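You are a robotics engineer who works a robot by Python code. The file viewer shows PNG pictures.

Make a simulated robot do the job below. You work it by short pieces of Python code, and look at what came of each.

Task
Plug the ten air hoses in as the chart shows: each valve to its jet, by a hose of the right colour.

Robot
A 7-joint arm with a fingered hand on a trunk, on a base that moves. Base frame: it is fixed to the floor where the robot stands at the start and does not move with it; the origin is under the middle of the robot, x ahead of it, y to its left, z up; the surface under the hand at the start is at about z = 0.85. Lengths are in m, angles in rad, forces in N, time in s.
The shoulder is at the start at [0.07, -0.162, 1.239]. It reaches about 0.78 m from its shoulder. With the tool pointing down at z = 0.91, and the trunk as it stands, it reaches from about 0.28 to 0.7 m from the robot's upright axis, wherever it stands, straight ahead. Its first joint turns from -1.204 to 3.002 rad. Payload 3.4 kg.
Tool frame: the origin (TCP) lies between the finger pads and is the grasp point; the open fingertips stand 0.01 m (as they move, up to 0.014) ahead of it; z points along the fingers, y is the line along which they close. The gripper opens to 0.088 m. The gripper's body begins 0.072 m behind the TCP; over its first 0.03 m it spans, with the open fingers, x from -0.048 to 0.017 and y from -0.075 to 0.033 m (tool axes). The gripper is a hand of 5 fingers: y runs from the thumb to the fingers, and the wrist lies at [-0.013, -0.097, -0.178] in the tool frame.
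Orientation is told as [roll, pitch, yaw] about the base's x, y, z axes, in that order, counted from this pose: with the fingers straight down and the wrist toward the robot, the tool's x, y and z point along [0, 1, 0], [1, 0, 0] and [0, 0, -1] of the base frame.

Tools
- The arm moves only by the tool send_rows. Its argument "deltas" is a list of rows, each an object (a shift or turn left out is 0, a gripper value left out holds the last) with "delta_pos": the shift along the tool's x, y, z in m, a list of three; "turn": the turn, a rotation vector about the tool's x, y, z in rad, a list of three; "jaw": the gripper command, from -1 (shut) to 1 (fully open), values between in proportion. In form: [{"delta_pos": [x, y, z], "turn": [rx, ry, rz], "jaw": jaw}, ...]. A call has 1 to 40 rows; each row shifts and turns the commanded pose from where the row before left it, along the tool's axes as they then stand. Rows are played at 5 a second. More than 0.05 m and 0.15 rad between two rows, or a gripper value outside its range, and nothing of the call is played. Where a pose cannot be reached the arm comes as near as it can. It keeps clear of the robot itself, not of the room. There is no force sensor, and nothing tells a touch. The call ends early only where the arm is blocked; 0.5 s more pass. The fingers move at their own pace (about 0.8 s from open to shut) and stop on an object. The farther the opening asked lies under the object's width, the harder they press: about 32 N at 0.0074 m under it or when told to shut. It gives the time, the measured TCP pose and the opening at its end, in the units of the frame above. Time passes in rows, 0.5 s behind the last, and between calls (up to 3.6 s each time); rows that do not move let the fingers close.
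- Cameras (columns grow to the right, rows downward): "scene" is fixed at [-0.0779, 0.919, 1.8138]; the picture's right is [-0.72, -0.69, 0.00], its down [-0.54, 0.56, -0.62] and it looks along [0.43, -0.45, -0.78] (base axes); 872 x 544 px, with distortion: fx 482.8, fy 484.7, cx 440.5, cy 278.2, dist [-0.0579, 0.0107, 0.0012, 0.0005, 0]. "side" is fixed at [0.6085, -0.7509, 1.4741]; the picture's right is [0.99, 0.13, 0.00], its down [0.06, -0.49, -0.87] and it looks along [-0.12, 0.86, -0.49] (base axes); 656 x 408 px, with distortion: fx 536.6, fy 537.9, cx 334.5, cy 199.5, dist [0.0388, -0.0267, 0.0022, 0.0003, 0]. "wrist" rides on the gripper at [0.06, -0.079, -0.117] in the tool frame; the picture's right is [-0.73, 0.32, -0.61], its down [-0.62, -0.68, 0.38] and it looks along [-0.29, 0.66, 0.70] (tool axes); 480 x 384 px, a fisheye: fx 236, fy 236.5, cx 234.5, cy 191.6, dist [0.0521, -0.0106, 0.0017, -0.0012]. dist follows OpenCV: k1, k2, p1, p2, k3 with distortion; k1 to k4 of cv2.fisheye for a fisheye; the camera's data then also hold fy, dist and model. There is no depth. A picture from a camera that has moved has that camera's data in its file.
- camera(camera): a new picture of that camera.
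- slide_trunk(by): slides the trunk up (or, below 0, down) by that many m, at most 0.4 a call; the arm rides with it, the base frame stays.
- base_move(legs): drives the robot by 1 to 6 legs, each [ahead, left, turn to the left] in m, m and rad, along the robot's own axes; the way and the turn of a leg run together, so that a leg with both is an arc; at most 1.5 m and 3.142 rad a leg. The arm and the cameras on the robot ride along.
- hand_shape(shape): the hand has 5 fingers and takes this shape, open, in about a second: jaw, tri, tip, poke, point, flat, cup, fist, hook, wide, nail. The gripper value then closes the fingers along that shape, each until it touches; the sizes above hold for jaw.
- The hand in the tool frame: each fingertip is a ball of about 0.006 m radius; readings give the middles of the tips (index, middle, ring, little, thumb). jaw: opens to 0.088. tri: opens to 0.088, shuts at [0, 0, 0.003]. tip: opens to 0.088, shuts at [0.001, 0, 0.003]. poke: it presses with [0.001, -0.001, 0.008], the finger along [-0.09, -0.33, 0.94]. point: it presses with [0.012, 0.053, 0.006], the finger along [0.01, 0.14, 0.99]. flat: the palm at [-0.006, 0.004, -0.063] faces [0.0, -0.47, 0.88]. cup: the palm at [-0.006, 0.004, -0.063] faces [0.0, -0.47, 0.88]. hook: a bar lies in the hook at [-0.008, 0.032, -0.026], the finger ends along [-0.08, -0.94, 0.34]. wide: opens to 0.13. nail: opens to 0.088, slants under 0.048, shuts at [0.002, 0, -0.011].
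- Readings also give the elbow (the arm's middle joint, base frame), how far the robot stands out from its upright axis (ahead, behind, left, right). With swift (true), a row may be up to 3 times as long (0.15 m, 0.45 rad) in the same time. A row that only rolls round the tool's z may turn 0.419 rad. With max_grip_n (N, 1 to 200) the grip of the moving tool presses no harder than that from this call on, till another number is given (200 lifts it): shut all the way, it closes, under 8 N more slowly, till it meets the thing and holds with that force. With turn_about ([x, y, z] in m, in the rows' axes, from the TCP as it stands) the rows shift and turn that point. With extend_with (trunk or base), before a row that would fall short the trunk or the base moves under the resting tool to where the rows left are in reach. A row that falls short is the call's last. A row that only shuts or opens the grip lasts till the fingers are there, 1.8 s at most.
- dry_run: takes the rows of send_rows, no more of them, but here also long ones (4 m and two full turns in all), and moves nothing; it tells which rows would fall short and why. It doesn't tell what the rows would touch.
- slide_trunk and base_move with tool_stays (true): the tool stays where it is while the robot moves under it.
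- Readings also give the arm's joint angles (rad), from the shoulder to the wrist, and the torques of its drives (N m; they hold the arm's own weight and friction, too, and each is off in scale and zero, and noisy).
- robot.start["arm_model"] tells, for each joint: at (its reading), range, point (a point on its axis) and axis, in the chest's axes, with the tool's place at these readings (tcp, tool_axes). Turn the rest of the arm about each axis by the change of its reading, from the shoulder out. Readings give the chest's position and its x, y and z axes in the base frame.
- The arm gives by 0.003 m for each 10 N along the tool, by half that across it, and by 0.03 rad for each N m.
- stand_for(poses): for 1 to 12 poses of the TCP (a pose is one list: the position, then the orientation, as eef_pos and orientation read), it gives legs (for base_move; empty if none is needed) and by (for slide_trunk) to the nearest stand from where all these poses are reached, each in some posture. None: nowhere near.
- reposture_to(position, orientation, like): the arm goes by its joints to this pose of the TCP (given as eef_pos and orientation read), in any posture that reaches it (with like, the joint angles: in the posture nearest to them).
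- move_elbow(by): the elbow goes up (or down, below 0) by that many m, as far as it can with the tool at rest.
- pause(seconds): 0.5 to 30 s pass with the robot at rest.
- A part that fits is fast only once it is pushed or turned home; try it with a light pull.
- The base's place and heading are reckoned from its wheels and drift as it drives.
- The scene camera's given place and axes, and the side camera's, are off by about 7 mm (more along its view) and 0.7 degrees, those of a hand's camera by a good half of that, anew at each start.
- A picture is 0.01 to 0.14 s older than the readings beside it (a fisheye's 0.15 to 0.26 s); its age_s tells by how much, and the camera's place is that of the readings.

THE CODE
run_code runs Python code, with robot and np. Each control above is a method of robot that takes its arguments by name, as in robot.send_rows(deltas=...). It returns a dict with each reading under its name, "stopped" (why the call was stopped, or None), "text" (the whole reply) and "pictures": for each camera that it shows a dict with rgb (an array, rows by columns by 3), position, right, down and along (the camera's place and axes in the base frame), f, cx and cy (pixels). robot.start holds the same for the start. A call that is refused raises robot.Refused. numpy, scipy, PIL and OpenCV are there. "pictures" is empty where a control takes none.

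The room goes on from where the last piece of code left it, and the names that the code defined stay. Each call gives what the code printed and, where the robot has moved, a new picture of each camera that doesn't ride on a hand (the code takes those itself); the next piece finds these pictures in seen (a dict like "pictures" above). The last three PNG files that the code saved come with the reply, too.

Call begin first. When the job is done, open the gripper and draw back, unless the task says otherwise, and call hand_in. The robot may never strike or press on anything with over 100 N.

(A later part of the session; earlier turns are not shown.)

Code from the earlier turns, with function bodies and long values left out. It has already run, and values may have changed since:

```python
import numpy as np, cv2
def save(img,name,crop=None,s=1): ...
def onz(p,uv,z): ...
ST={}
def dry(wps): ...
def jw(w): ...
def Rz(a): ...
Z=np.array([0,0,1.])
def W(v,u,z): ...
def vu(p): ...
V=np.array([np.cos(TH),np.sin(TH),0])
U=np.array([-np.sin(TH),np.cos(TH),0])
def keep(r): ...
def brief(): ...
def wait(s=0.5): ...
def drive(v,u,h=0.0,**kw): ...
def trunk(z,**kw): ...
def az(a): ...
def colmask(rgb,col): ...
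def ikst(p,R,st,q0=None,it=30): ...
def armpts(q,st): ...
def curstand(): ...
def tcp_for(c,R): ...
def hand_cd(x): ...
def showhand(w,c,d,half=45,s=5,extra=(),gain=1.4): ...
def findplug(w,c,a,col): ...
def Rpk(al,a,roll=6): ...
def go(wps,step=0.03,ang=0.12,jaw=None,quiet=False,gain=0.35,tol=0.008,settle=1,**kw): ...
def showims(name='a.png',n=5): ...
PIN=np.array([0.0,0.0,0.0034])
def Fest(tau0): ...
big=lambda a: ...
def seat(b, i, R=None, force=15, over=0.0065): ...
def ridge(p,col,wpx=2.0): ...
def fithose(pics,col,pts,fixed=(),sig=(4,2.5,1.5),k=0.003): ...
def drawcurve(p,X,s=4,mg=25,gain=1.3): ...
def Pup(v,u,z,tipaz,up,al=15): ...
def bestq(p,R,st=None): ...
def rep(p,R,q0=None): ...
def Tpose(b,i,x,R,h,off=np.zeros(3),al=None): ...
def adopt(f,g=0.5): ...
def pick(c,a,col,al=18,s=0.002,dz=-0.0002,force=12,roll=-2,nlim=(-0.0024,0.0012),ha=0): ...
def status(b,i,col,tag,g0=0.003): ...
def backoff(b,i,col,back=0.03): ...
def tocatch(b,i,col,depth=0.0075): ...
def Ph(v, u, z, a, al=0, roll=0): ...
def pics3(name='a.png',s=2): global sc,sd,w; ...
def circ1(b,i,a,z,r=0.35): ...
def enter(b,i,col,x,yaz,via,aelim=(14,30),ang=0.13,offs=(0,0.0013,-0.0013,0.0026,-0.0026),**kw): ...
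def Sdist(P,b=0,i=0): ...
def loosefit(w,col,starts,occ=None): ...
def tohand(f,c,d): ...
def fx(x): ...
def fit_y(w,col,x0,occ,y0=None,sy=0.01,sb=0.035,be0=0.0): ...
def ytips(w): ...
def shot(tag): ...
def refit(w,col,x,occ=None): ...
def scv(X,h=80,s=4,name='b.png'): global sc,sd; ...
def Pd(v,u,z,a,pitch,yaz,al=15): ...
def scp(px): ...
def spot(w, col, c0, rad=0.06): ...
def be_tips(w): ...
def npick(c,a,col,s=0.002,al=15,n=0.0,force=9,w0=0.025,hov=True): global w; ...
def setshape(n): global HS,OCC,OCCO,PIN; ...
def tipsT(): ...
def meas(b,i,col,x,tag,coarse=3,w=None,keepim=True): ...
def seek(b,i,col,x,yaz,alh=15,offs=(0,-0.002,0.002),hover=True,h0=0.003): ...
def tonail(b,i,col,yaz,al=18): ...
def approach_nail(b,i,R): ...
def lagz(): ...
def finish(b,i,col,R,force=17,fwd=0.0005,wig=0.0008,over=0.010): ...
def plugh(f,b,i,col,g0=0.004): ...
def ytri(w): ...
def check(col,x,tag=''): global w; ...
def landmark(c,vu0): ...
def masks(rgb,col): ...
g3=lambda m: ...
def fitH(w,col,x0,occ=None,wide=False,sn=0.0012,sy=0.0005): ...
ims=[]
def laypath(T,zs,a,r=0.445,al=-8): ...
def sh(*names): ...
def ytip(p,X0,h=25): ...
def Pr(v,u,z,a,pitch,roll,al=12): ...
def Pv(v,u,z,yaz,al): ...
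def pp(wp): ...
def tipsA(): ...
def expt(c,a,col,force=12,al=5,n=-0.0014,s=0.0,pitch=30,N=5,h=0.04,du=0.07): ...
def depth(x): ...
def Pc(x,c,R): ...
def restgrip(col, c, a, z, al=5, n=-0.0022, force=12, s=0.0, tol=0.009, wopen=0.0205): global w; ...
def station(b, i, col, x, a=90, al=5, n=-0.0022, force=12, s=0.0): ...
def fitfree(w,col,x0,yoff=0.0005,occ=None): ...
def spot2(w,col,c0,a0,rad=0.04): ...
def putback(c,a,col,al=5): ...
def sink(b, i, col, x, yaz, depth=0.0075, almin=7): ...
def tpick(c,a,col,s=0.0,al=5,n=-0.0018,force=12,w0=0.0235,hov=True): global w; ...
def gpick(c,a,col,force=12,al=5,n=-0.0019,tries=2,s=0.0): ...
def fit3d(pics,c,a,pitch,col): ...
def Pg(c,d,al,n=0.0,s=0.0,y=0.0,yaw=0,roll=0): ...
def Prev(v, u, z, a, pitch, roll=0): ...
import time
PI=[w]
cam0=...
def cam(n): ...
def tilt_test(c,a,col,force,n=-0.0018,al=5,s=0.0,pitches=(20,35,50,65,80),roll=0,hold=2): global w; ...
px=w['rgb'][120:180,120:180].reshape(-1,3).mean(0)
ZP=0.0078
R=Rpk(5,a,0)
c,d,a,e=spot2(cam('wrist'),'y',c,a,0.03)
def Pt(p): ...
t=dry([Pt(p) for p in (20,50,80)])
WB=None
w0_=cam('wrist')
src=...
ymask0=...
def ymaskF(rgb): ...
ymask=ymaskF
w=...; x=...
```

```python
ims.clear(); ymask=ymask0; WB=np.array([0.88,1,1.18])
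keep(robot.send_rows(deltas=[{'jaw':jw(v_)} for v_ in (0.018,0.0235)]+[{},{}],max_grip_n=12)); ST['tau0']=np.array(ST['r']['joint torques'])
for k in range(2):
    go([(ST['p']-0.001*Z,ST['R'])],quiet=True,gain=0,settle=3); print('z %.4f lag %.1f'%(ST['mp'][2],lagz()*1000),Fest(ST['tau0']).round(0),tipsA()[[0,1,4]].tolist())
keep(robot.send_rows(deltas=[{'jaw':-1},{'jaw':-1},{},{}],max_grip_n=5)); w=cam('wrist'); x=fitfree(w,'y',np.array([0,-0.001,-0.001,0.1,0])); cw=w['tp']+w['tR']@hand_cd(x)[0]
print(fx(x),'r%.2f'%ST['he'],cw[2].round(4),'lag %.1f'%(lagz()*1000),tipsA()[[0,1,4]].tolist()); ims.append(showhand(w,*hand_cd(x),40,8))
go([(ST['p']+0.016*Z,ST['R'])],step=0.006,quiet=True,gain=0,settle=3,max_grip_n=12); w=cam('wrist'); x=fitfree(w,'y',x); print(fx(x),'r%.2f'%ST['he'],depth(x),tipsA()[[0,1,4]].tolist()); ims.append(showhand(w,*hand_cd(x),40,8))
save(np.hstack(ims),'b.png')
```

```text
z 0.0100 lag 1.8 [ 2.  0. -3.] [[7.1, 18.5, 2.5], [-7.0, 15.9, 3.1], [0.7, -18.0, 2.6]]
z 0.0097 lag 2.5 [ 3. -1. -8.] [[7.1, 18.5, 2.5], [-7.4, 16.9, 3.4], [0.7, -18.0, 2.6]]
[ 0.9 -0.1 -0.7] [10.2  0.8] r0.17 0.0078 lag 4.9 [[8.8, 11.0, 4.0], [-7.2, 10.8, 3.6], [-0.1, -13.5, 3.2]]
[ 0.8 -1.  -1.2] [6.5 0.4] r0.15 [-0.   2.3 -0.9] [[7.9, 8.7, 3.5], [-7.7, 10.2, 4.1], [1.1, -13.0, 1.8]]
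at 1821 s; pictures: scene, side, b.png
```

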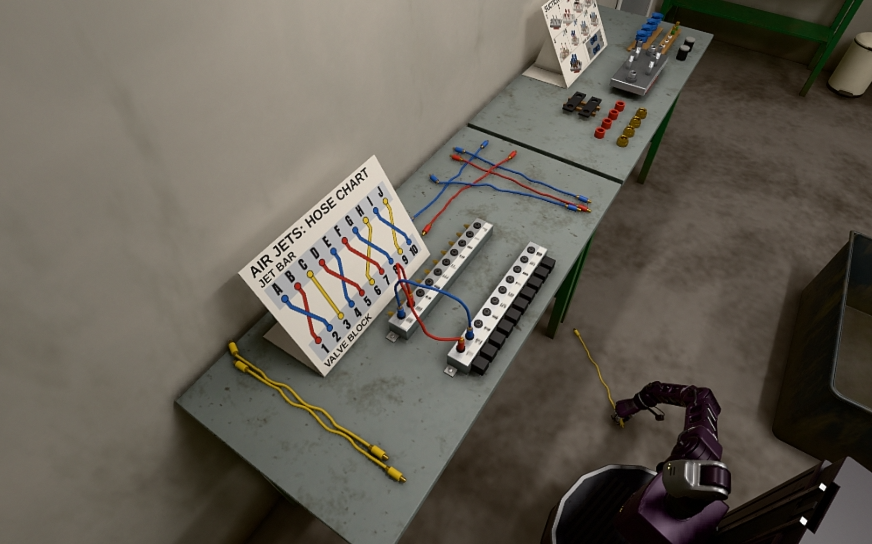

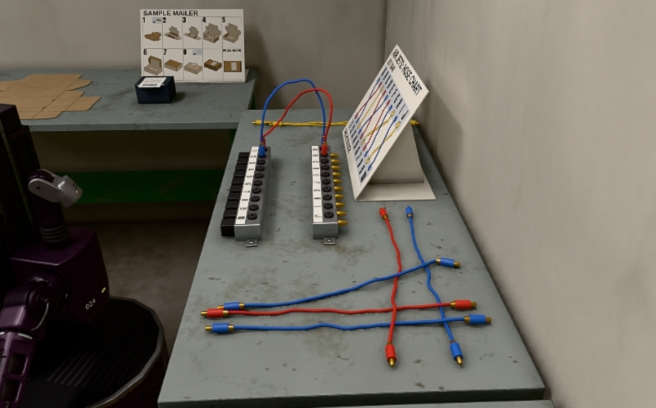

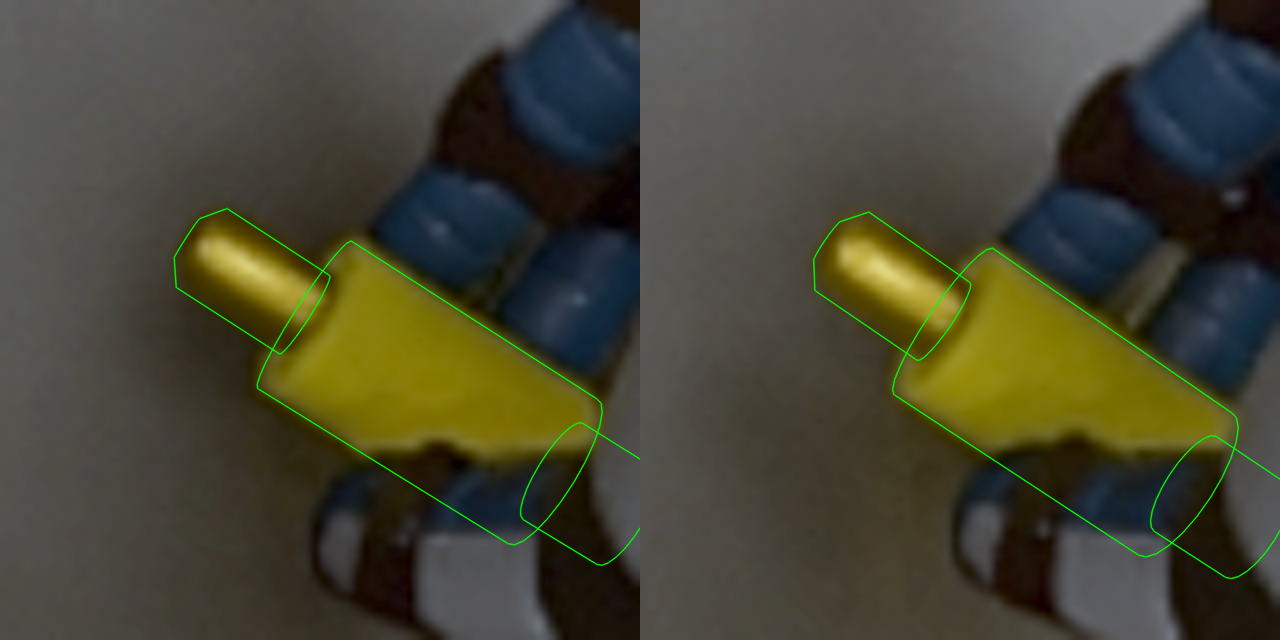

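```python
src='''
def fpick(c,a,col,force,al=5,s=0.0,zp=0.0052):
    global w
    Rp=Rpk(al,a,0); g=(c-s*az(a))*[1,1,0]
    go([(tcp_for(g+0.024*Z,Rp),Rp),(tcp_for(g+0.013*Z,Rp),Rp)],step=0.012,jaw=jw(0.0235),quiet=True,settle=3)
    w=cam('wrist'); c1,d1,a1,e1=findplug(w,c,a,col); assert e1<0.22 and np.linalg.norm(c1-c)<0.006 and abs(a1-a)<10,'plug moved'
    Rp=Rpk(al,a1,0); g=(c1-s*az(a1))*[1,1,0]; dxy=(g-(w['tp']+w['tR']@PIN))*[0.8,0.8,0]; p=(ST['p']+ST['R']@PIN+dxy)*[1,1,0]+zp*Z
    go([(tcp_for(p,Rp),Rp)],step=0.004,gain=0,quiet=True,settle=2)
    keep(robot.send_rows(deltas=[{'jaw':-1},{'jaw':-1},{},{}],max_grip_n=5))
    go([(ST['p']+0.004*Z,ST['R']),(ST['p']+0.018*Z,ST['R'])],step=0.006,max_grip_n=force,quiet=True,settle=3,gain=0)
    w=cam('wrist'); x=fitfree(w,col,np.array([s,-0.001,-0.001,np.radians(al),0])); print('lifted',fx(x),'r%.2f'%ST['he'],depth(x),tipsA()[[0,1,4]].tolist()); ST['c']=(c1,a1); return x
def sweep(x,col,al=5,pitches=(20,35,50,65,80),roll=0,hold=2):
    global w
    c,a=ST['c']; t0=ST['r']['time_s']; done=[]
    def P(p): q=vu(c-az(a)*(0.015+0.0008*p)); return Pr(q[0],q[1],ZP+0.04+0.0005*p+0.0008*roll*min(p/35,1),a,p,roll*min(p/35,1),al)
    for p in list(pitches)+[pitches[-1]]*hold:
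        go([P(p)],step=0.02,ang=0.12,quiet=True,settle=2); done.append(p)
        w=cam('wrist'); x=fitfree(w,col,x); print('   pitch',p,'t%.1f'%(ST['r']['time_s']-t0),fx(x),'r%.2f'%ST['he'],depth(x),tipsA()[[0,1,4],1].tolist())
        if not -0.0045<x[1]<0.0015 or x[3]<np.radians(-9) or ST['he']>0.24: break
    ims.append(showhand(w,*hand_cd(x),40,4)); v,u,_=vu(c); ST['wsweep']=w
    go([P(p) for p in (50,25) if p<done[-1]]+[Pr(v,u,ZP+0.02,a,0,0,al),Pr(v,u,ZP+0.008,a,0,0,al)],step=0.02,ang=0.15,quiet=True,settle=0)
    return putback(c,a,col,al)
'''
open('/workdir/runs/start0/lib55.py','w').write(src); exec(src)
ims.clear(); ZP=0.0075; ST['c']=(c*[1,1,0]+ZP*Z,a)
try:
    c,d,a,e=sweep(x,'y'); assert e<0.22
    x=fpick(c,a,'y',18); c,d,a,e=sweep(x,'y')
finally: showims('b.png'); save(ST['wsweep']['rgb'],'a.png',None,2)
```

```text
pitch 20 t1.2 [-0.2 -0.2 -0.9] [5.6 0.3] r0.13 [-0.7  1.5 -1.6] [8.7, 10.2, -12.5]
   pitch 35 t2.5 [-0.2 -0.5 -0.9] [6.2 0.9] r0.15 [-0.4  1.9 -1.2] [8.7, 10.2, -12.5]
   pitch 50 t3.8 [-0.2 -0.9 -0.9] [5.  0.5] r0.16 [ 0.1  2.  -0.9] [8.7, 10.2, -12.5]
   pitch 65 t5.2 [-0.2 -0.6 -0.9] [4.3 0. ] r0.15 [-0.1  1.7 -1.1] [8.7, 10.2, -12.5]
   pitch 80 t6.5 [ 4.8 -0.5 -1. ] [9.  3.2] r0.28 [-1.5  2.2 -1.3] [8.6, 10.2, -12.5]
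spot [-0.094  -0.0477  0.0075] 132.7 r0.16 1357
lifted [0.1 0.7 0.4] [10.8  0.9] r0.14 [-2.5  0.8 -2.6] [[8.0, 10.1, 3.2], [-8.9, 11.0, 3.4], [-1.0, -10.9, 1.4]]
   pitch 20 t1.3 [-0.4  0.7  0.4] [8.2 1. ] r0.13 [-2.3  0.3 -2.8] [10.1, 11.0, -10.9]
   pitch 35 t2.9 [-0.2 -0.2  0.2] [8.  0.8] r0.13 [-1.5 -0.3 -1.8] [9.7, 10.5, -10.9]
   pitch 50 t4.2 [-0.4 -0.6  0.2] [6.8 0.6] r0.14 [-1.  -0.1 -1.5] [9.7, 10.5, -10.9]
   pitch 65 t5.5 [-0.1 -0.4  0.2] [4.7 0.8] r0.12 [-1.  -0.6 -1.8] [9.7, 10.5, -10.9]
   pitch 80 t6.6 [ 6.3 -0.5 -0. ] [7.8 2.8] r0.28 [-1.2 -0.  -0.7] [9.7, 10.5, -11.2]
spot [-0.0954 -0.0458  0.0075] 138.1 r0.16 1357
at 1855 s; pictures: scene, side, b.png, a.png
```

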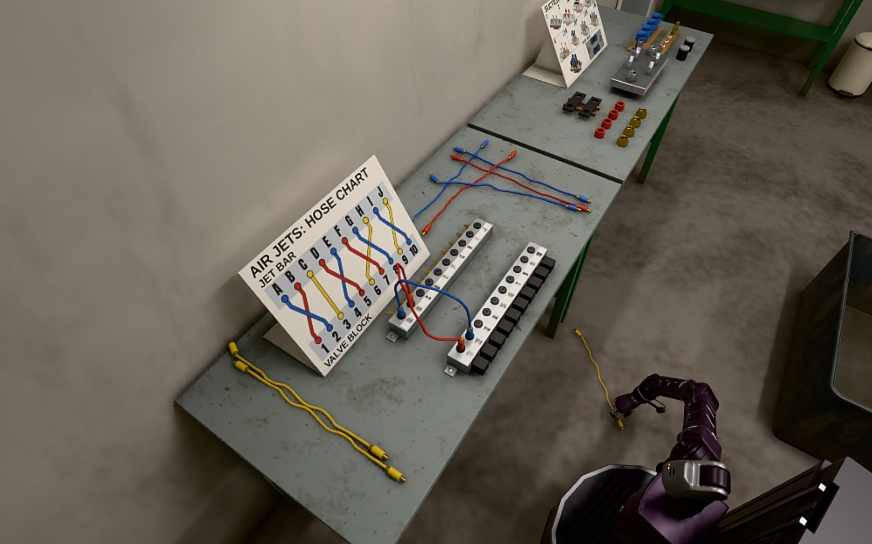

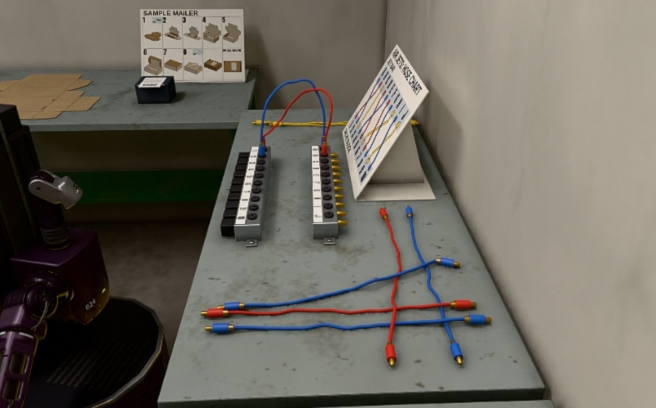

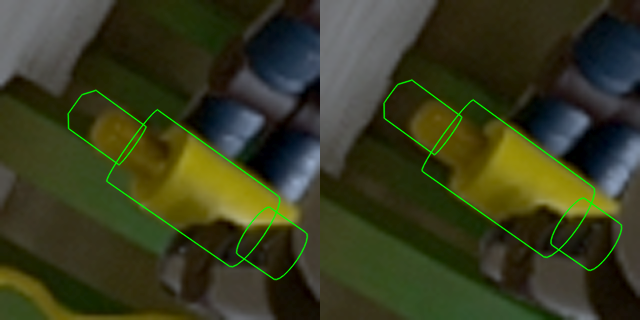

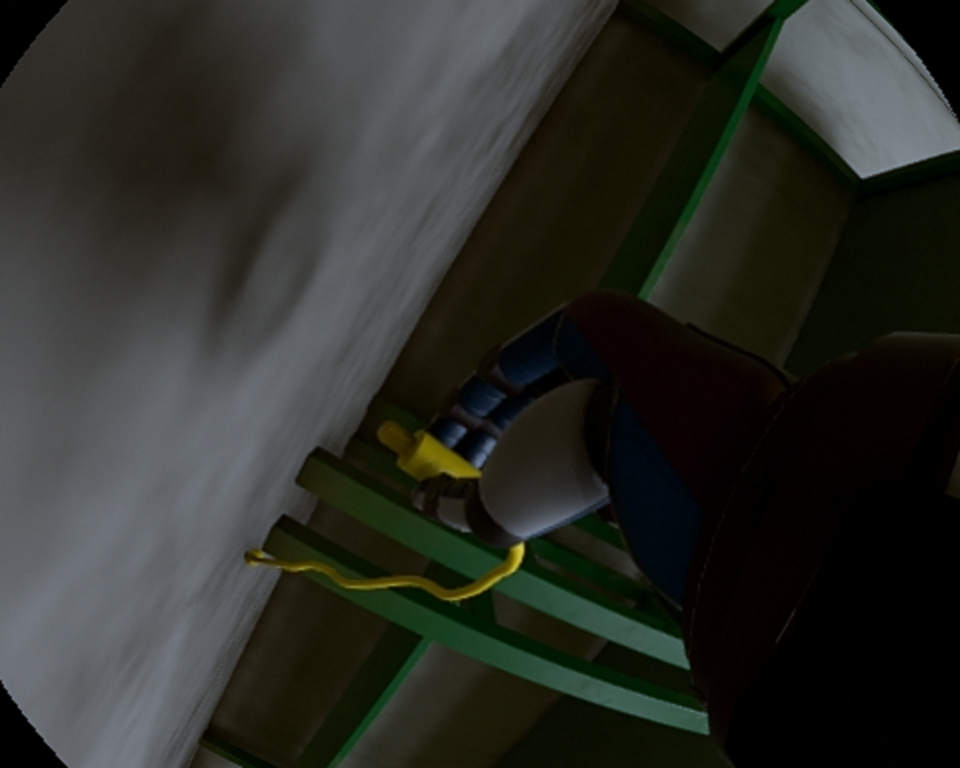

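```python
ims.clear(); ymask=ymaskF
x=fpick(c,a,'y',13); c,a=ST['c']; t0=ST['r']['time_s']
def P(p,back): q=vu(c-az(a)*back); return Pr(q[0],q[1],ZP+0.04+0.0005*p,a,p,0,5)
def rep1(tag):
    global x,w
    w=cam('wrist'); x=fitfree(w,'y',x); print(tag,'t%.1f'%(ST['r']['time_s']-t0),fx(x),'r%.2f'%ST['he'],depth(x)); ims.append(showhand(w,*hand_cd(x),40,4)); return x[3]>np.radians(-9) and ST['he']<0.27 and -0.0045<x[1]<0.002
go([P(30,0.04),P(60,0.07),P(85,0.10)],step=0.02,ang=0.12,quiet=True,settle=2); okk=rep1('85')
for k in range(3):
    if not okk: break
    go([P(85,0.101),P(85,0.10)]*4,quiet=True,settle=3); okk=rep1('hold')
L=[w['rgb']]
for back in (0.075,0.05,0.025,0.0):
    if not okk: break
    go([P(85,back)],step=0.012,quiet=True,settle=3); okk=rep1('drag %.3f'%back)
L.append(w['rgb']); save(np.hstack(L),'a.png',None,1.6); showims('b.png')
v,u,_=vu(c)
go([P(50,0.02),P(25,0.0),Pr(v,u,ZP+0.02,a,0,0,5),Pr(v,u,ZP+0.008,a,0,0,5)],step=0.02,ang=0.15,quiet=True,settle=0); c,d,a,e=putback(c,a,'y')
```

```text
lifted [-0.1 -1.1 -0.4] [ 7.6 -0.5] r0.16 [-0.3  1.1 -1.2] [[6.8, 9.7, 3.1], [-7.1, 10.6, 2.6], [-1.1, -12.2, 1.1]]
85 t3.4 [ 1.1 -0.8 -0.1] [-2.9 -0.3] r0.13 [ 0.6  0.8 -0.1]
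hold t6.2 [-0.1 -1.4 -0.6] [ 1.  -1.2] r0.13 [0.5 1.6 0.3]
hold t9.5 [ 0.4 -0.9 -0.3] [-2.1 -0.7] r0.13 [-0.1  0.7 -0.2]
hold t12.8 [ 1.2 -1.3 -0.9] [-6.8 -0.3] r0.12 [ 1.9 -0.1  0. ]
drag 0.075 t15.1 [-0.7 -1.2 -0.7] [-10.2  -1.6] r0.20 [ 1.9  0.2 -0.7]
spot [-0.0985 -0.0445  0.0075] 142.9 r0.15 1388
at 1885 s; pictures: scene, side, a.png, b.png
```

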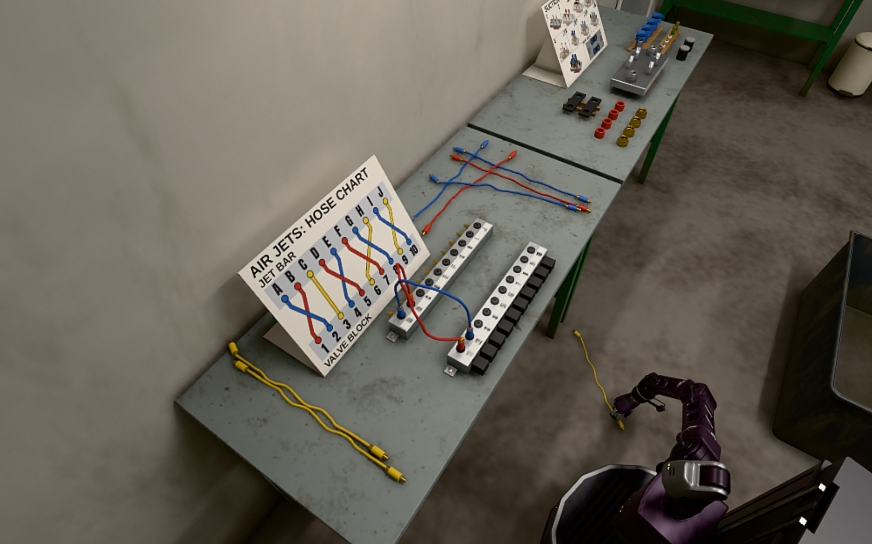

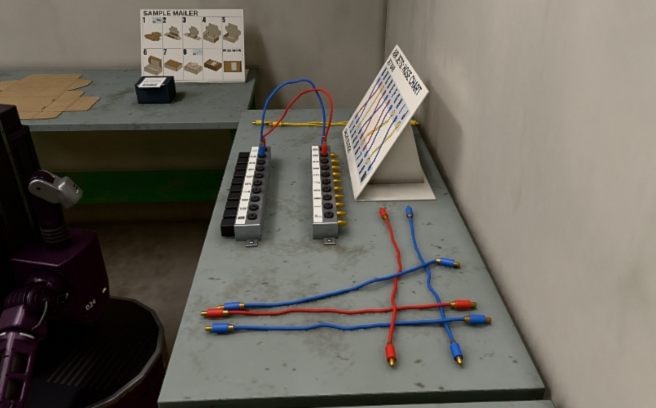

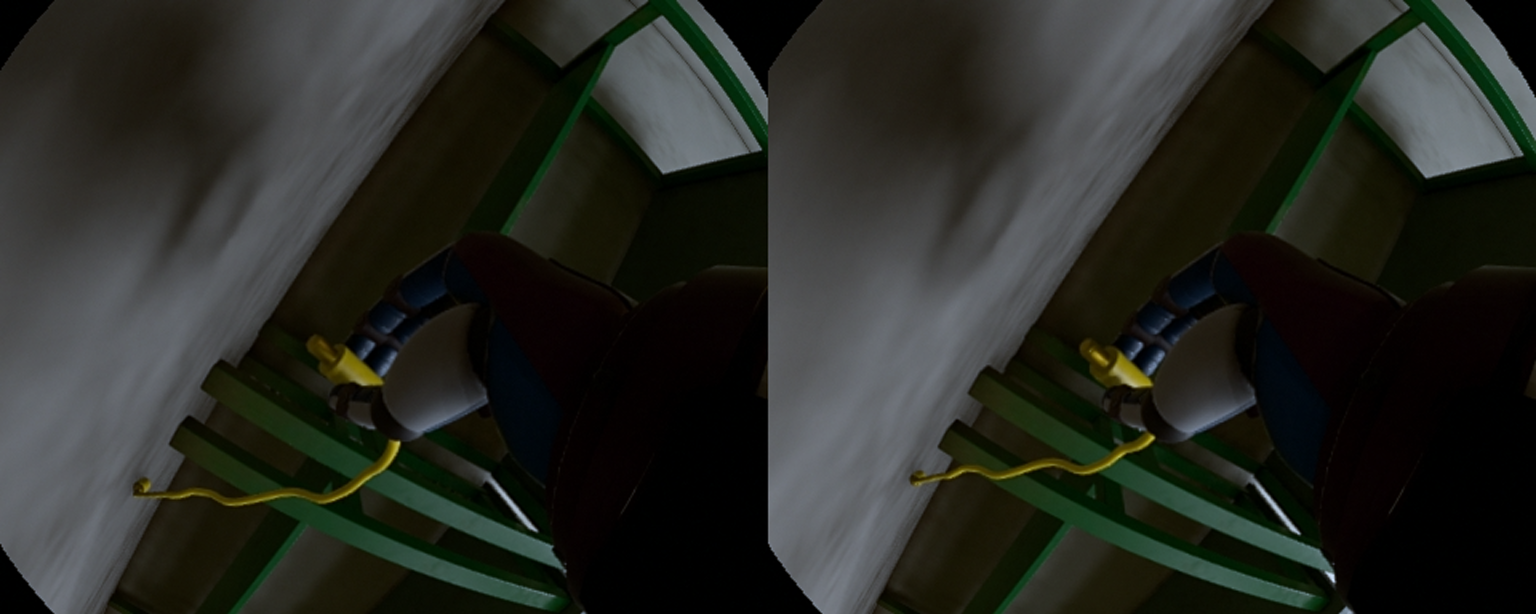

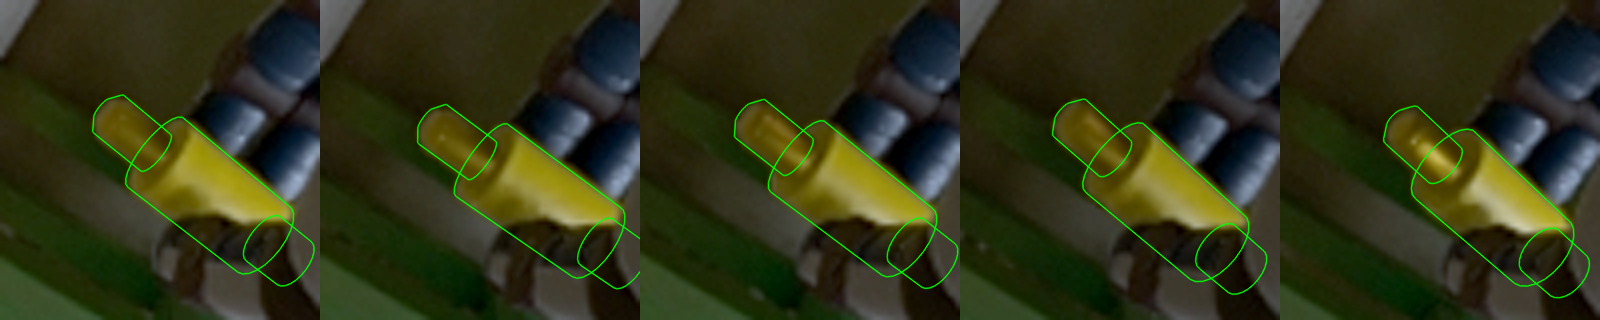

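```python
src='''
def rollplan(pts,st,q0,r0,rolls=range(-180,181,15),dr=45,al=5,rend=None,show=True):
    # pts: (v,u,z,a,pitch); choose the roll about the plug for the best joint margins
    cur={r0:(9.0,0.0,np.array(q0,float),[])}
    for k,p in enumerate(pts):
        new={}
        for r,(sc,cost,q,hist) in cur.items():
            for r2 in (rolls if rend is None or k<len(pts)-1 else [rend]):
                if abs(r2-r)>dr: continue
                s,q2=ikst(*Pr(*p,r2,al),st,q,it=25); s2_=min(sc,s,0.45); c2=cost+np.abs(q2-q).sum()+0.005*abs(r2-r)
                if np.abs(q2-q).max()>1.2: continue
                if r2 not in new or s2_-0.01*c2>new[r2][0]-0.01*new[r2][1]: new[r2]=(s2_,c2,q2,hist+[(r2,round(s,2),q2)])
        cur=dict(sorted(new.items(),key=lambda t:-(t[1][0]-0.01*t[1][1]))[:8])
        if not cur: return -9,[]
    b=max(cur.values(),key=lambda t:t[0]-0.01*t[1])
    if show: print(np.round(st,2),round(b[0],2),[(h[0],h[1]) for h in b[3]],b[3][-1][2].round(1))
    return b[0],b[3]
'''
open('/workdir/runs/start0/lib56.py','w').write(src); exec(src)
print(brief())
for end in ((-0.02,-0.02),(0.02,0.06),(-0.08,-0.08),(0.05,-0.05)):
    f=lambda t:( -0.095+(end[0]+0.095)*t,-0.048+(end[1]+0.048)*t)
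    pts=[(*f(0.1),0.06,140,-20),(*f(0.25),0.12,138,-38),(*f(0.5),0.22,135,-56),(*f(0.75),0.33,135,-70),(*f(1),0.47,135,-82)]
    print(end,end=' ') if False else print(end); rollplan(pts,curstand(),ST['q'],0)
```

```text
t1885 vuz[-0.0861, -0.0553, 0.0388] w0.0285 q[0.45, 1.1, -1.41, 0.85, -0.4, 0.9, 0.97] elb[-0.23, -0.02, 0.42] base[-0.271, 0.422, -0.256] cz0.572 
(-0.02, -0.02)
[-0.27  0.42 -0.26  0.57] -5.75 [(0, np.float64(-0.37)), (-15, np.float64(-1.85)), (30, np.float64(-5.75)), (45, np.float64(-3.62)), (45, np.float64(-1.17))] [ 0.7  1.6 -1.2  1.3  0.2  1.4  2.6]
(0.02, 0.06)
[-0.27  0.42 -0.26  0.57] -3.61 [(15, np.float64(-2.99)), (15, np.float64(-3.61)), (60, np.float64(-3.1)), (45, np.float64(0.02)), (45, np.float64(0.23))] [ 0.2  1.6 -0.7  1.7  0.3  1.2  2.5]
(-0.08, -0.08)
[-0.27  0.42 -0.26  0.57] -6.0 [(-15, np.float64(0.26)), (15, np.float64(-4.18)), (60, np.float64(-6.0)), (60, np.float64(-4.57)), (60, np.float64(-2.65))] [ 0.6  1.7 -1.4  1.2  0.5  1.4  2.4]
(0.05, -0.05)
[-0.27  0.42 -0.26  0.57] -5.73 [(-15, np.float64(0.24)), (15, np.float64(-4.12)), (60, np.float64(-5.73)), (60, np.float64(-1.35)), (60, np.float64(0.16))] [ 0.4  1.5 -0.7  1.3  0.2  1.3  2.6]
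at 1885 s; pictures: none, as the robot has not moved
```

```python
res=[]; t0=time.time()
for st in [(v,u,h,0.54) for v in (-0.32,-0.2,-0.08,0.0) for u in (0.27,0.32) for h in (-1.4,-1.0,-0.6,-0.2,0.2)]:
    if np.hypot(st[0]+0.11,st[1]+0.03)<0.33: continue
    s0,q0=bestq(*Pr(-0.0985,-0.0445,0.0075,143,0,0,5),st)
    if s0<0.15: continue
    for end in ((-0.06,-0.08),(0.02,-0.10)):
        f=lambda t:( -0.095+(end[0]+0.095)*t,-0.048+(end[1]+0.048)*t)
        pts=[(*f(0.1),0.06,140,-18),(*f(0.25),0.12,138,-34),(*f(0.5),0.22,135,-52),(*f(0.75),0.33,135,-66),(*f(1),0.47,135,-78)]
        s,h=rollplan(pts,st,q0,0,show=False); res.append((s,st,end,q0,h))
res.sort(key=lambda t:-t[0]); print(time.time()-t0)
for s,st,end,q0,h in res[:6]: print(round(s,2),st,end,q0.round(1),[(a_,float(b_)) for a_,b_,_ in h],h[-1][2].round(1) if h else '')
```

```text
125.57007765769958
0.24 (0.0, 0.32, 0.2, 0.54) (-0.06, -0.08) [-0.9  1.  -1.2  1.   0.9  1.1 -0.3] [(-15, 0.56), (-15, 0.51), (-30, 0.52), (-45, 0.39), (-60, 0.24)] [-0.6  2.3 -1.5  2.2 -0.7  1.1  1.2]
0.21 (-0.32, 0.27, -0.6, 0.54) (-0.06, -0.08) [ 0.6  0.8 -1.4  1.4 -1.4  0.7  1.8] [(15, 0.37), (15, 0.21), (60, 0.23), (60, 0.45), (60, 0.43)] [ 1.1  1.4 -1.4  1.9  0.2  0.8  2.6]
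0.16 (-0.32, 0.27, -0.6, 0.54) (0.02, -0.1) [ 0.6  0.8 -1.4  1.4 -1.4  0.7  1.8] [(15, 0.36), (15, 0.16), (60, 0.21), (45, 0.21), (45, 0.26)] [ 1.5  0.9 -1.8  1.4  0.2  1.2  2.7]
0.14 (-0.32, 0.27, -0.2, 0.54) (-0.06, -0.08) [ 0.7  1.1 -1.9  1.5 -0.3  0.3  1. ] [(15, 0.57), (15, 0.34), (30, 0.14), (45, 0.17), (45, 0.22)] [ 0.8  1.8 -1.3  1.8  0.3  1.2  2.4]
0.12 (-0.32, 0.27, -0.2, 0.54) (0.02, -0.1) [ 0.7  1.1 -1.9  1.5 -0.3  0.3  1. ] [(15, 0.55), (30, 0.18), (45, 0.12), (45, 0.19), (45, 0.26)] [ 0.8  1.6 -1.1  1.6  0.2  1.2  2.7]
0.11 (-0.08, 0.32, 0.2, 0.54) (-0.06, -0.08) [-0.7  1.1 -1.3  1.2  0.9  1.  -0.3] [(0, 0.36), (0, 0.2), (-15, 0.2), (-45, 0.2), (-60, 0.11)] [-0.7  2.4 -1.3  2.1 -0.6  1.3  1.2]
at 1885 s; pictures: none, as the robot has not moved
```

```python
sc=cam('scene'); save(sc['rgb'][200:544,560:872],'b.png',None,3)
for uv in ((774,440),(868,500),(800,350)): print(uv,vu(onz(sc,uv,0)).round(2))
for z in (0.3,0.45,0.6): print(z,[vu(onz(sc,uv,z)).round(2)[:2].tolist() for uv in ((833,385),(852,232))])
s,st,end,q0,h=res[1]
for q in [q0]+[t[2] for t in h]: print(armpts(q,st)[[1,3,5]].round(2).tolist())
```

```text
(774, 440) [-0.64 -0.3   0.  ]
(868, 500) [-0.98 -0.26  0.  ]
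(800, 350) [-0.66 -0.79  0.  ]
0.3 [[-0.66, -0.42], [-0.65, -1.29]]
0.45 [[-0.59, -0.29], [-0.58, -1.07]]
0.6 [[-0.52, -0.15], [-0.51, -0.85]]
[[-0.35, 0.1, 0.54], [-0.34, -0.14, 0.35], [-0.13, -0.14, 0.19]]
[[-0.35, 0.1, 0.54], [-0.32, -0.15, 0.36], [-0.13, -0.21, 0.19]]
[[-0.35, 0.1, 0.54], [-0.29, -0.17, 0.4], [-0.1, -0.23, 0.23]]
[[-0.35, 0.1, 0.54], [-0.39, -0.16, 0.38], [-0.21, -0.22, 0.2]]
[[-0.35, 0.1, 0.54], [-0.42, -0.18, 0.44], [-0.2, -0.23, 0.31]]
[[-0.35, 0.1, 0.54], [-0.45, -0.19, 0.51], [-0.2, -0.23, 0.44]]
at 1885 s; pictures: b.png
```

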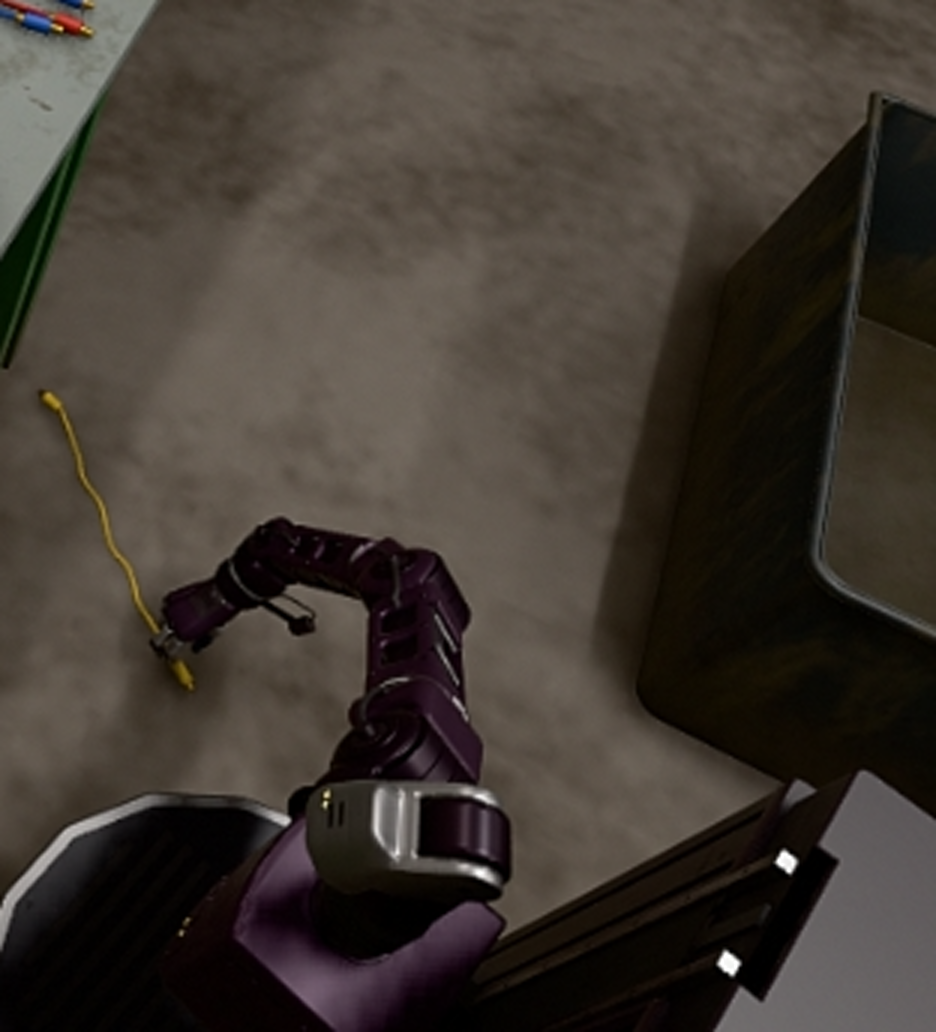

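```python
st0=(-0.32,0.27,-0.6,0.54); qh=res[1][4][-1][2]; Ph0=Pr(-0.06,-0.08,0.47,135,-78,60,5); pp([Ph0]); print('z az',np.degrees(np.arctan2(Ph0[1][:,2]@U,Ph0[1][:,2]@V)))
laypts=[(0.385,-0.05,1.295,100,-82),(0.39,0.07,1.265,100,-70),(0.395,0.19,1.20,100,-55),(0.40,0.28,1.11,100,-42),(0.408,0.32,1.01,100,-27),(0.412,0.335,0.93,100,-13),(0.413,0.335,0.862,100,0)]
rel=np.array([-0.06+0.32,-0.08-0.27,0]); t0=time.time()
for h in (-0.3,0.0,0.3,0.6):
    dv,du,_=Rz(h+0.6)@rel; b=(0.385-dv,-0.05-du)
    for bv,bu in ((min(b[0],0.03),b[1]),(min(b[0],0.03)-0.08,b[1]+0.05)):
        r0=int(round((60-np.degrees(h+0.6)-35)/15)*15)
        sc_,hh=rollplan(laypts,(bv,bu,h,1.44),qh,r0,rend=0,dr=30)
print(time.time()-t0)
```

```text
[-0.06 -0.08  0.47] xaz 160 x.z 0.98 yaz -14 y.z 0.18 cam [-0.192 -0.186  0.515]
z az 75.35911373317343
[ 0.03  0.21 -0.3   1.44] 0.13 [(15, np.float64(0.59)), (0, np.float64(0.47)), (-15, np.float64(0.38)), (0, np.float64(0.54)), (0, np.float64(0.53)), (0, np.float64(0.35)), (0, np.float64(0.13))] [ 0.5 -0.3 -1.6  0.8 -0.2 -0.7  1.4]
[-0.05  0.26 -0.3   1.44] 0.01 [(30, np.float64(0.75)), (15, np.float64(0.67)), (15, np.float64(0.54)), (15, np.float64(0.7)), (15, np.float64(0.6)), (15, np.float64(0.39)), (0, np.float64(0.01))] [ 0.6 -0.4 -1.6  0.4  0.1 -0.4  1.2]
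[-0.03  0.09  0.    1.44] -1.93 [(0, np.float64(0.54)), (-15, np.float64(0.48)), (-15, np.float64(0.56)), (0, np.float64(0.7)), (0, np.float64(0.42)), (0, np.float64(0.14)), (0, np.float64(-1.93))] [ 0.6 -0.4 -1.7  0.5  0.  -0.7  1.6]
[-0.11  0.14  0.    1.44] -2.45 [(15, np.float64(0.73)), (0, np.float64(0.58)), (0, np.float64(0.71)), (0, np.float64(0.77)), (0, np.float64(0.48)), (15, np.float64(0.19)), (0, np.float64(-2.45))] [ 0.7 -0.3 -1.4  0.3  0.1 -0.5  1.3]
[-0.05 -0.04  0.3   1.44] -4.12 [(-15, np.float64(0.5)), (-15, np.float64(0.45)), (-15, np.float64(0.67)), (0, np.float64(0.62)), (30, np.float64(0.14)), (15, np.float64(-1.95)), (0, np.float64(-4.12))] [ 0.7 -0.4 -0.8  0.2 -0.5 -0.6  1.4]
[-0.13  0.01  0.3   1.44] -3.53 [(0, np.float64(0.67)), (0, np.float64(0.57)), (0, np.float64(0.72)), (0, np.float64(0.74)), (0, np.float64(0.39)), (0, np.float64(-1.17)), (0, np.float64(-3.53))] [ 0.8 -0.4 -2.5  0.   1.2 -0.4  1.6]
[-0.04 -0.17  0.6   1.44] -4.01 [(-30, np.float64(0.46)), (-30, np.float64(0.56)), (-15, np.float64(0.73)), (0, np.float64(0.57)), (15, np.float64(-0.47)), (-15, np.float64(-2.66)), (0, np.float64(-4.01))] [ 0.8 -0.3 -1.4  0.4  0.1 -0.9  1.7]
[-0.12 -0.12  0.6   1.44] -3.55 [(-15, np.float64(0.59)), (-15, np.float64(0.61)), (-15, np.float64(0.89)), (0, np.float64(0.74)), (15, np.float64(0.07)), (0, np.float64(-2.17)), (0, np.float64(-3.55))] [ 0.8 -0.2 -1.2  0.3  0.  -0.7  1.6]
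18.82319402694702
at 1885 s; pictures: none, as the robot has not moved
```

```python
for st in ((-0.08,0.24,0.3),(-0.10,0.22,0.55),(-0.13,0.18,0.94)):
    dv,du,_=Rz(st[2]+0.6)@rel; r0=int(round((60-np.degrees(st[2]+0.6)-35)/15)*15)
    print(st,round(st[0]+dv,2),round(st[1]+du,2),r0)
    sc_,hh=rollplan([(0.5*(st[0]+dv+0.385),0.5*(st[1]+du-0.05),1.35,100,-80),(0.385,-0.05,1.34,100,-80)]+laypts,(*st,1.44),qh,r0,rend=0,dr=45)
```

```text
(-0.08, 0.24, 0.3) 0.36 0.23 -30
[-0.08  0.24  0.3   1.44] 0.45 [(0, np.float64(0.52)), (30, np.float64(0.54)), (30, np.float64(0.54)), (15, np.float64(0.5)), (0, np.float64(0.47)), (0, np.float64(0.55)), (0, np.float64(0.77)), (0, np.float64(0.68)), (0, np.float64(0.67))] [ 0.5  0.3 -1.2  1.  -0.  -0.7  1.4]
(-0.1, 0.22, 0.55) 0.33 0.31 -45
[-0.1   0.22  0.55  1.44] 0.37 [(-15, np.float64(0.53)), (15, np.float64(0.37)), (30, np.float64(0.39)), (15, np.float64(0.51)), (0, np.float64(0.46)), (-15, np.float64(0.68)), (-15, np.float64(0.91)), (-15, np.float64(0.81)), (0, np.float64(0.65))] [ 0.6  0.5 -1.4  1.1  0.  -0.8  1.7]
(-0.13, 0.18, 0.94) 0.23 0.43 -60
[-0.13  0.18  0.94  1.44] 0.05 [(-30, np.float64(0.38)), (15, np.float64(0.11)), (15, np.float64(0.13)), (-15, np.float64(0.26)), (-45, np.float64(0.28)), (-60, np.float64(0.08)), (-45, np.float64(0.05)), (-15, np.float64(0.57)), (0, np.float64(0.7))] [ 0.6  0.8 -1.6  1.1  0.1 -0.7  2.2]
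at 1885 s; pictures: none, as the robot has not moved
```

```python
ims.clear()
go([(ST['p']+0.03*Z,ST['R'])],step=0.015,quiet=True,settle=0)
drive(-0.31,0.28,-0.6,tool_stays=True); trunk(0.545,tool_stays=True)
R=Rpk(5,a,0); go([(tcp_for(c-0.014*az(a)+0.03*Z,R),R)],step=0.012,quiet=True,settle=3)
c,d,a,e=spot2(cam('wrist'),'y',c,a,0.035); v0,u0,_=vu(c)
f=lambda t:(v0+(-0.06-v0)*t,u0+(-0.08-u0)*t)
lift=[Pr(*f(0.1),0.06,140,-18,12,5),Pr(*f(0.25),0.12,138,-34,22,5),Pr(*f(0.5),0.22,135,-52,55,5),Pr(*f(0.75),0.33,135,-68,60,5),Pr(*f(1),0.47,135,-82,60,5)]
t=dry([Pr(v0,u0,0.02,a,0,0,5)]+lift); print(t[:300]); print(brief())
if t.startswith('every') and e<0.22: x=fpick(c,a,'y',12); ims.append(showhand(w,*hand_cd(x),40,4)); showims('b.png')
```

```text
drive t1889 vuz[-0.0834, -0.0511, 0.0683] w0.0285 q[0.94, 0.83, -1.83, 1.45, -1.06, 0.5, 1.78] elb[-0.31, -0.16, 0.43] base[-0.309, 0.285, -0.6] cz0.572 
trunk t1890 vuz[-0.0835, -0.0511, 0.0685] w0.0285 q[1.02, 0.88, -1.88, 1.56, -1.11, 0.5, 1.88] elb[-0.32, -0.17, 0.42] base[-0.308, 0.285, -0.598] cz0.546 
spot [-0.0945 -0.0438  0.0075] 142.4 r0.13 1573
every row is in reach
fingertips at the last pose, as now bent (base frame): [[-0.035, -0.085, 0.48], [-0.033, -0.085, 0.466], [-0.06, -0.133, 0.448], [-0.061, -0.138, 0.438], [-0.073, -0.083, 0.468]]
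t1892 vuz[-0.089, -0.0535, 0.0394] w0.0285 q[0.92, 0.83, -1.81, 1.42, -1.04, 0.57, 1.7] elb[-0.31, -0.16, 0.4] base[-0.308, 0.285, -0.598] cz0.546 
lifted [-0.2  0.1  0. ] [5.8 1. ] r0.11 [-0.3  0.3 -1.8] [[7.0, 11.8, 4.1], [-8.3, 10.8, 3.1], [-0.3, -12.4, 1.8]]
at 1897 s; pictures: scene, side, b.png
```

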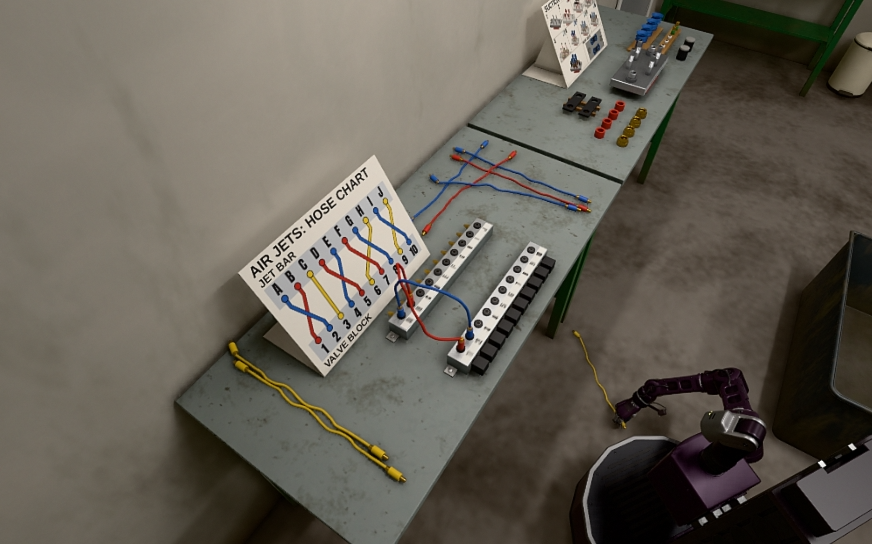

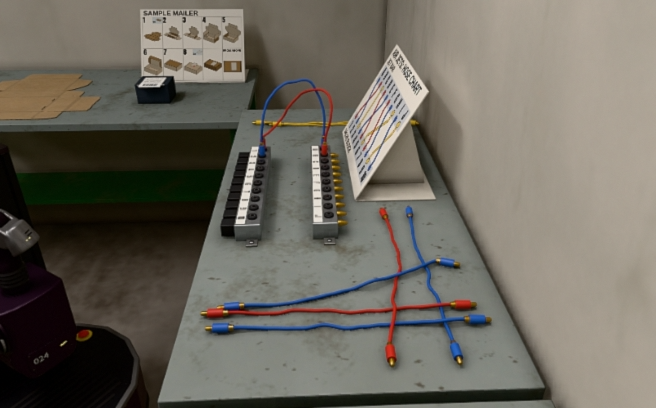

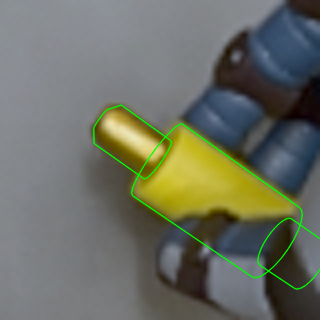

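```python
src='''
def fpick(c,a,col,force,al=5,s=0.0,zp=0.0052,roll=0):
    global w
    Rp=Rpk(al,a,roll); g=(c-s*az(a))*[1,1,0]
    go([(tcp_for(g+0.024*Z,Rp),Rp),(tcp_for(g+0.013*Z,Rp),Rp)],step=0.012,jaw=jw(0.0235),quiet=True,settle=3)
    w=cam('wrist'); c1,d1,a1,e1=findplug(w,c,a,col); assert e1<0.22 and np.linalg.norm(c1-c)<0.006 and abs(a1-a)<10,'plug moved'
    Rp=Rpk(al,a1,roll); g=(c1-s*az(a1))*[1,1,0]; dxy=(g-(w['tp']+w['tR']@PIN))*[0.8,0.8,0]; p=(ST['p']+ST['R']@PIN+dxy)*[1,1,0]+zp*Z
    go([(tcp_for(p,Rp),Rp)],step=0.004,gain=0,quiet=True,settle=2)
    keep(robot.send_rows(deltas=[{'jaw':-1},{'jaw':-1},{},{}],max_grip_n=6)); print('lag %.1f'%(lagz()*1000))
    go([(ST['p']+0.004*Z,ST['R']),(ST['p']+0.018*Z,ST['R'])],step=0.006,max_grip_n=force,quiet=True,settle=3,gain=0)
    w=cam('wrist'); x=fitfree(w,col,np.array([s,-0.001,-0.001,np.radians(al),0])); print('lifted',fx(x),'r%.2f'%ST['he'],depth(x),tipsA()[[0,1,4]].tolist()); ST['c']=(c1,a1); return x
'''
open('/workdir/runs/start0/lib57.py','w').write(src); exec(src)
ims.clear()
for k in range(3):
    c,d,a,e=putback(*ST['c'],'y'); assert e<0.22
    x=fpick(c,a,'y',12,al=3,zp=0.0042,roll=4); ims.append(showhand(w,*hand_cd(x),40,4))
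    if x[1]<-0.0009 or ST['he']>0.2: break
showims('b.png')
```

```text
spot [-0.0955 -0.0418  0.0075] 140.9 r0.14 1643
lag 2.3
lifted [ 0.5  0.1 -4.3] [5.5 0.5] r0.11 [ 0.   0.1 -0.6] [[7.7, 5.9, 4.4], [-6.1, 7.3, 3.2], [-0.1, -16.3, 3.0]]
spot [-0.0962 -0.0434  0.0075] 142.0 r0.11 1633
lag 4.6
lifted [ 2.1 -0.6 -3.6] [-0.   1.5] r0.11 [-0.   0.7  0.1] [[6.6, 8.0, 3.0], [-7.4, 6.6, 3.7], [1.0, -15.6, 3.1]]
spot [-0.1    -0.0447  0.0075] 140.1 r0.13 1663
lag 2.8
lifted [ 1.1  0.9 -1. ] [0.1 2.1] r0.13 [-0.9 -0.7 -1.3] [[6.9, 10.3, 3.6], [-6.8, 8.9, 3.8], [0.7, -12.7, 3.2]]
at 1928 s; pictures: scene, side, b.png
```

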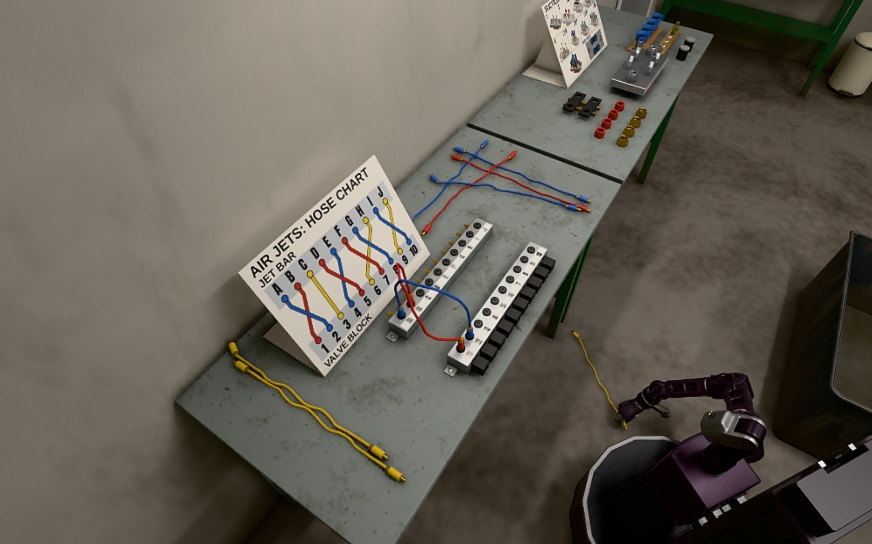

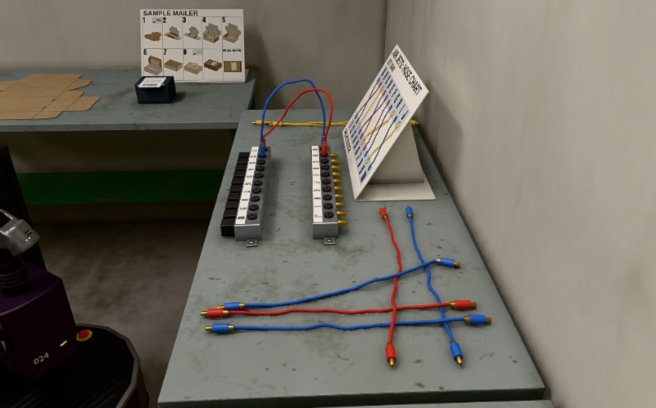

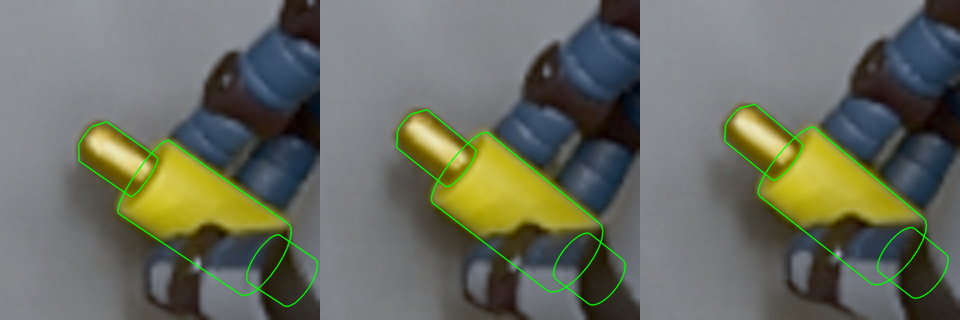

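```python
ims.clear(); good=False
for k in range(4):
    c,d,a,e=putback(*ST['c'],'y'); assert e<0.22
    x=fpick(c,a,'y',12,al=5,zp=0.0052,roll=1.5); D=depth(x)
    if ST['he']>0.2: break
    if x[1]<-0.0003 and D.mean()>-0.1 and x[3]>0.03: good=True; break
ims.append(showhand(w,*hand_cd(x),40,4))
if good:
    WB=None
    go(lift[:3],step=0.022,ang=0.12,quiet=True,settle=0); go(lift[3:],step=0.018,ang=0.12,quiet=True,settle=3)
    for k in range(2):
        w=cam('wrist'); x=fitfree(w,'y',x); print(ST['r']['time_s'],fx(x),'r%.2f'%ST['he'],depth(x),w['w']); ims.append(showhand(w,*hand_cd(x),40,4))
        if k==0: wait(2.0)
    save(w['rgb'],'a.png',None,2)
showims('b.png'); print(brief())
```

```text
spot [-0.1012 -0.0457  0.0075] 138.8 r0.14 1669
lag 2.0
lifted [ 0.9 -1.1 -2.7] [10.1  0.6] r0.14 [ 0.3  1.6 -0. ] [[7.8, 8.1, 4.2], [-7.3, 8.5, 2.8], [0.6, -15.0, 2.6]]
1945.4 [ 1.5 -1.5 -2.9] [6.7 0.7] r0.14 [0.6 1.6 0.5] 0.0049
1948.5 [ 1.3 -0.2 -2.4] [8.4 0.2] r0.14 [-0.9  0.5  1.1] 0.005
t1948 vuz[-0.0607, -0.0846, 0.4695] w0.0050 q[0.97, 1.38, -1.25, 1.87, 0.15, 0.84, 2.66] elb[-0.44, -0.18, 0.5] base[-0.308, 0.285, -0.598] cz0.546
at 1948 s; pictures: scene, side, a.png, b.png
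```

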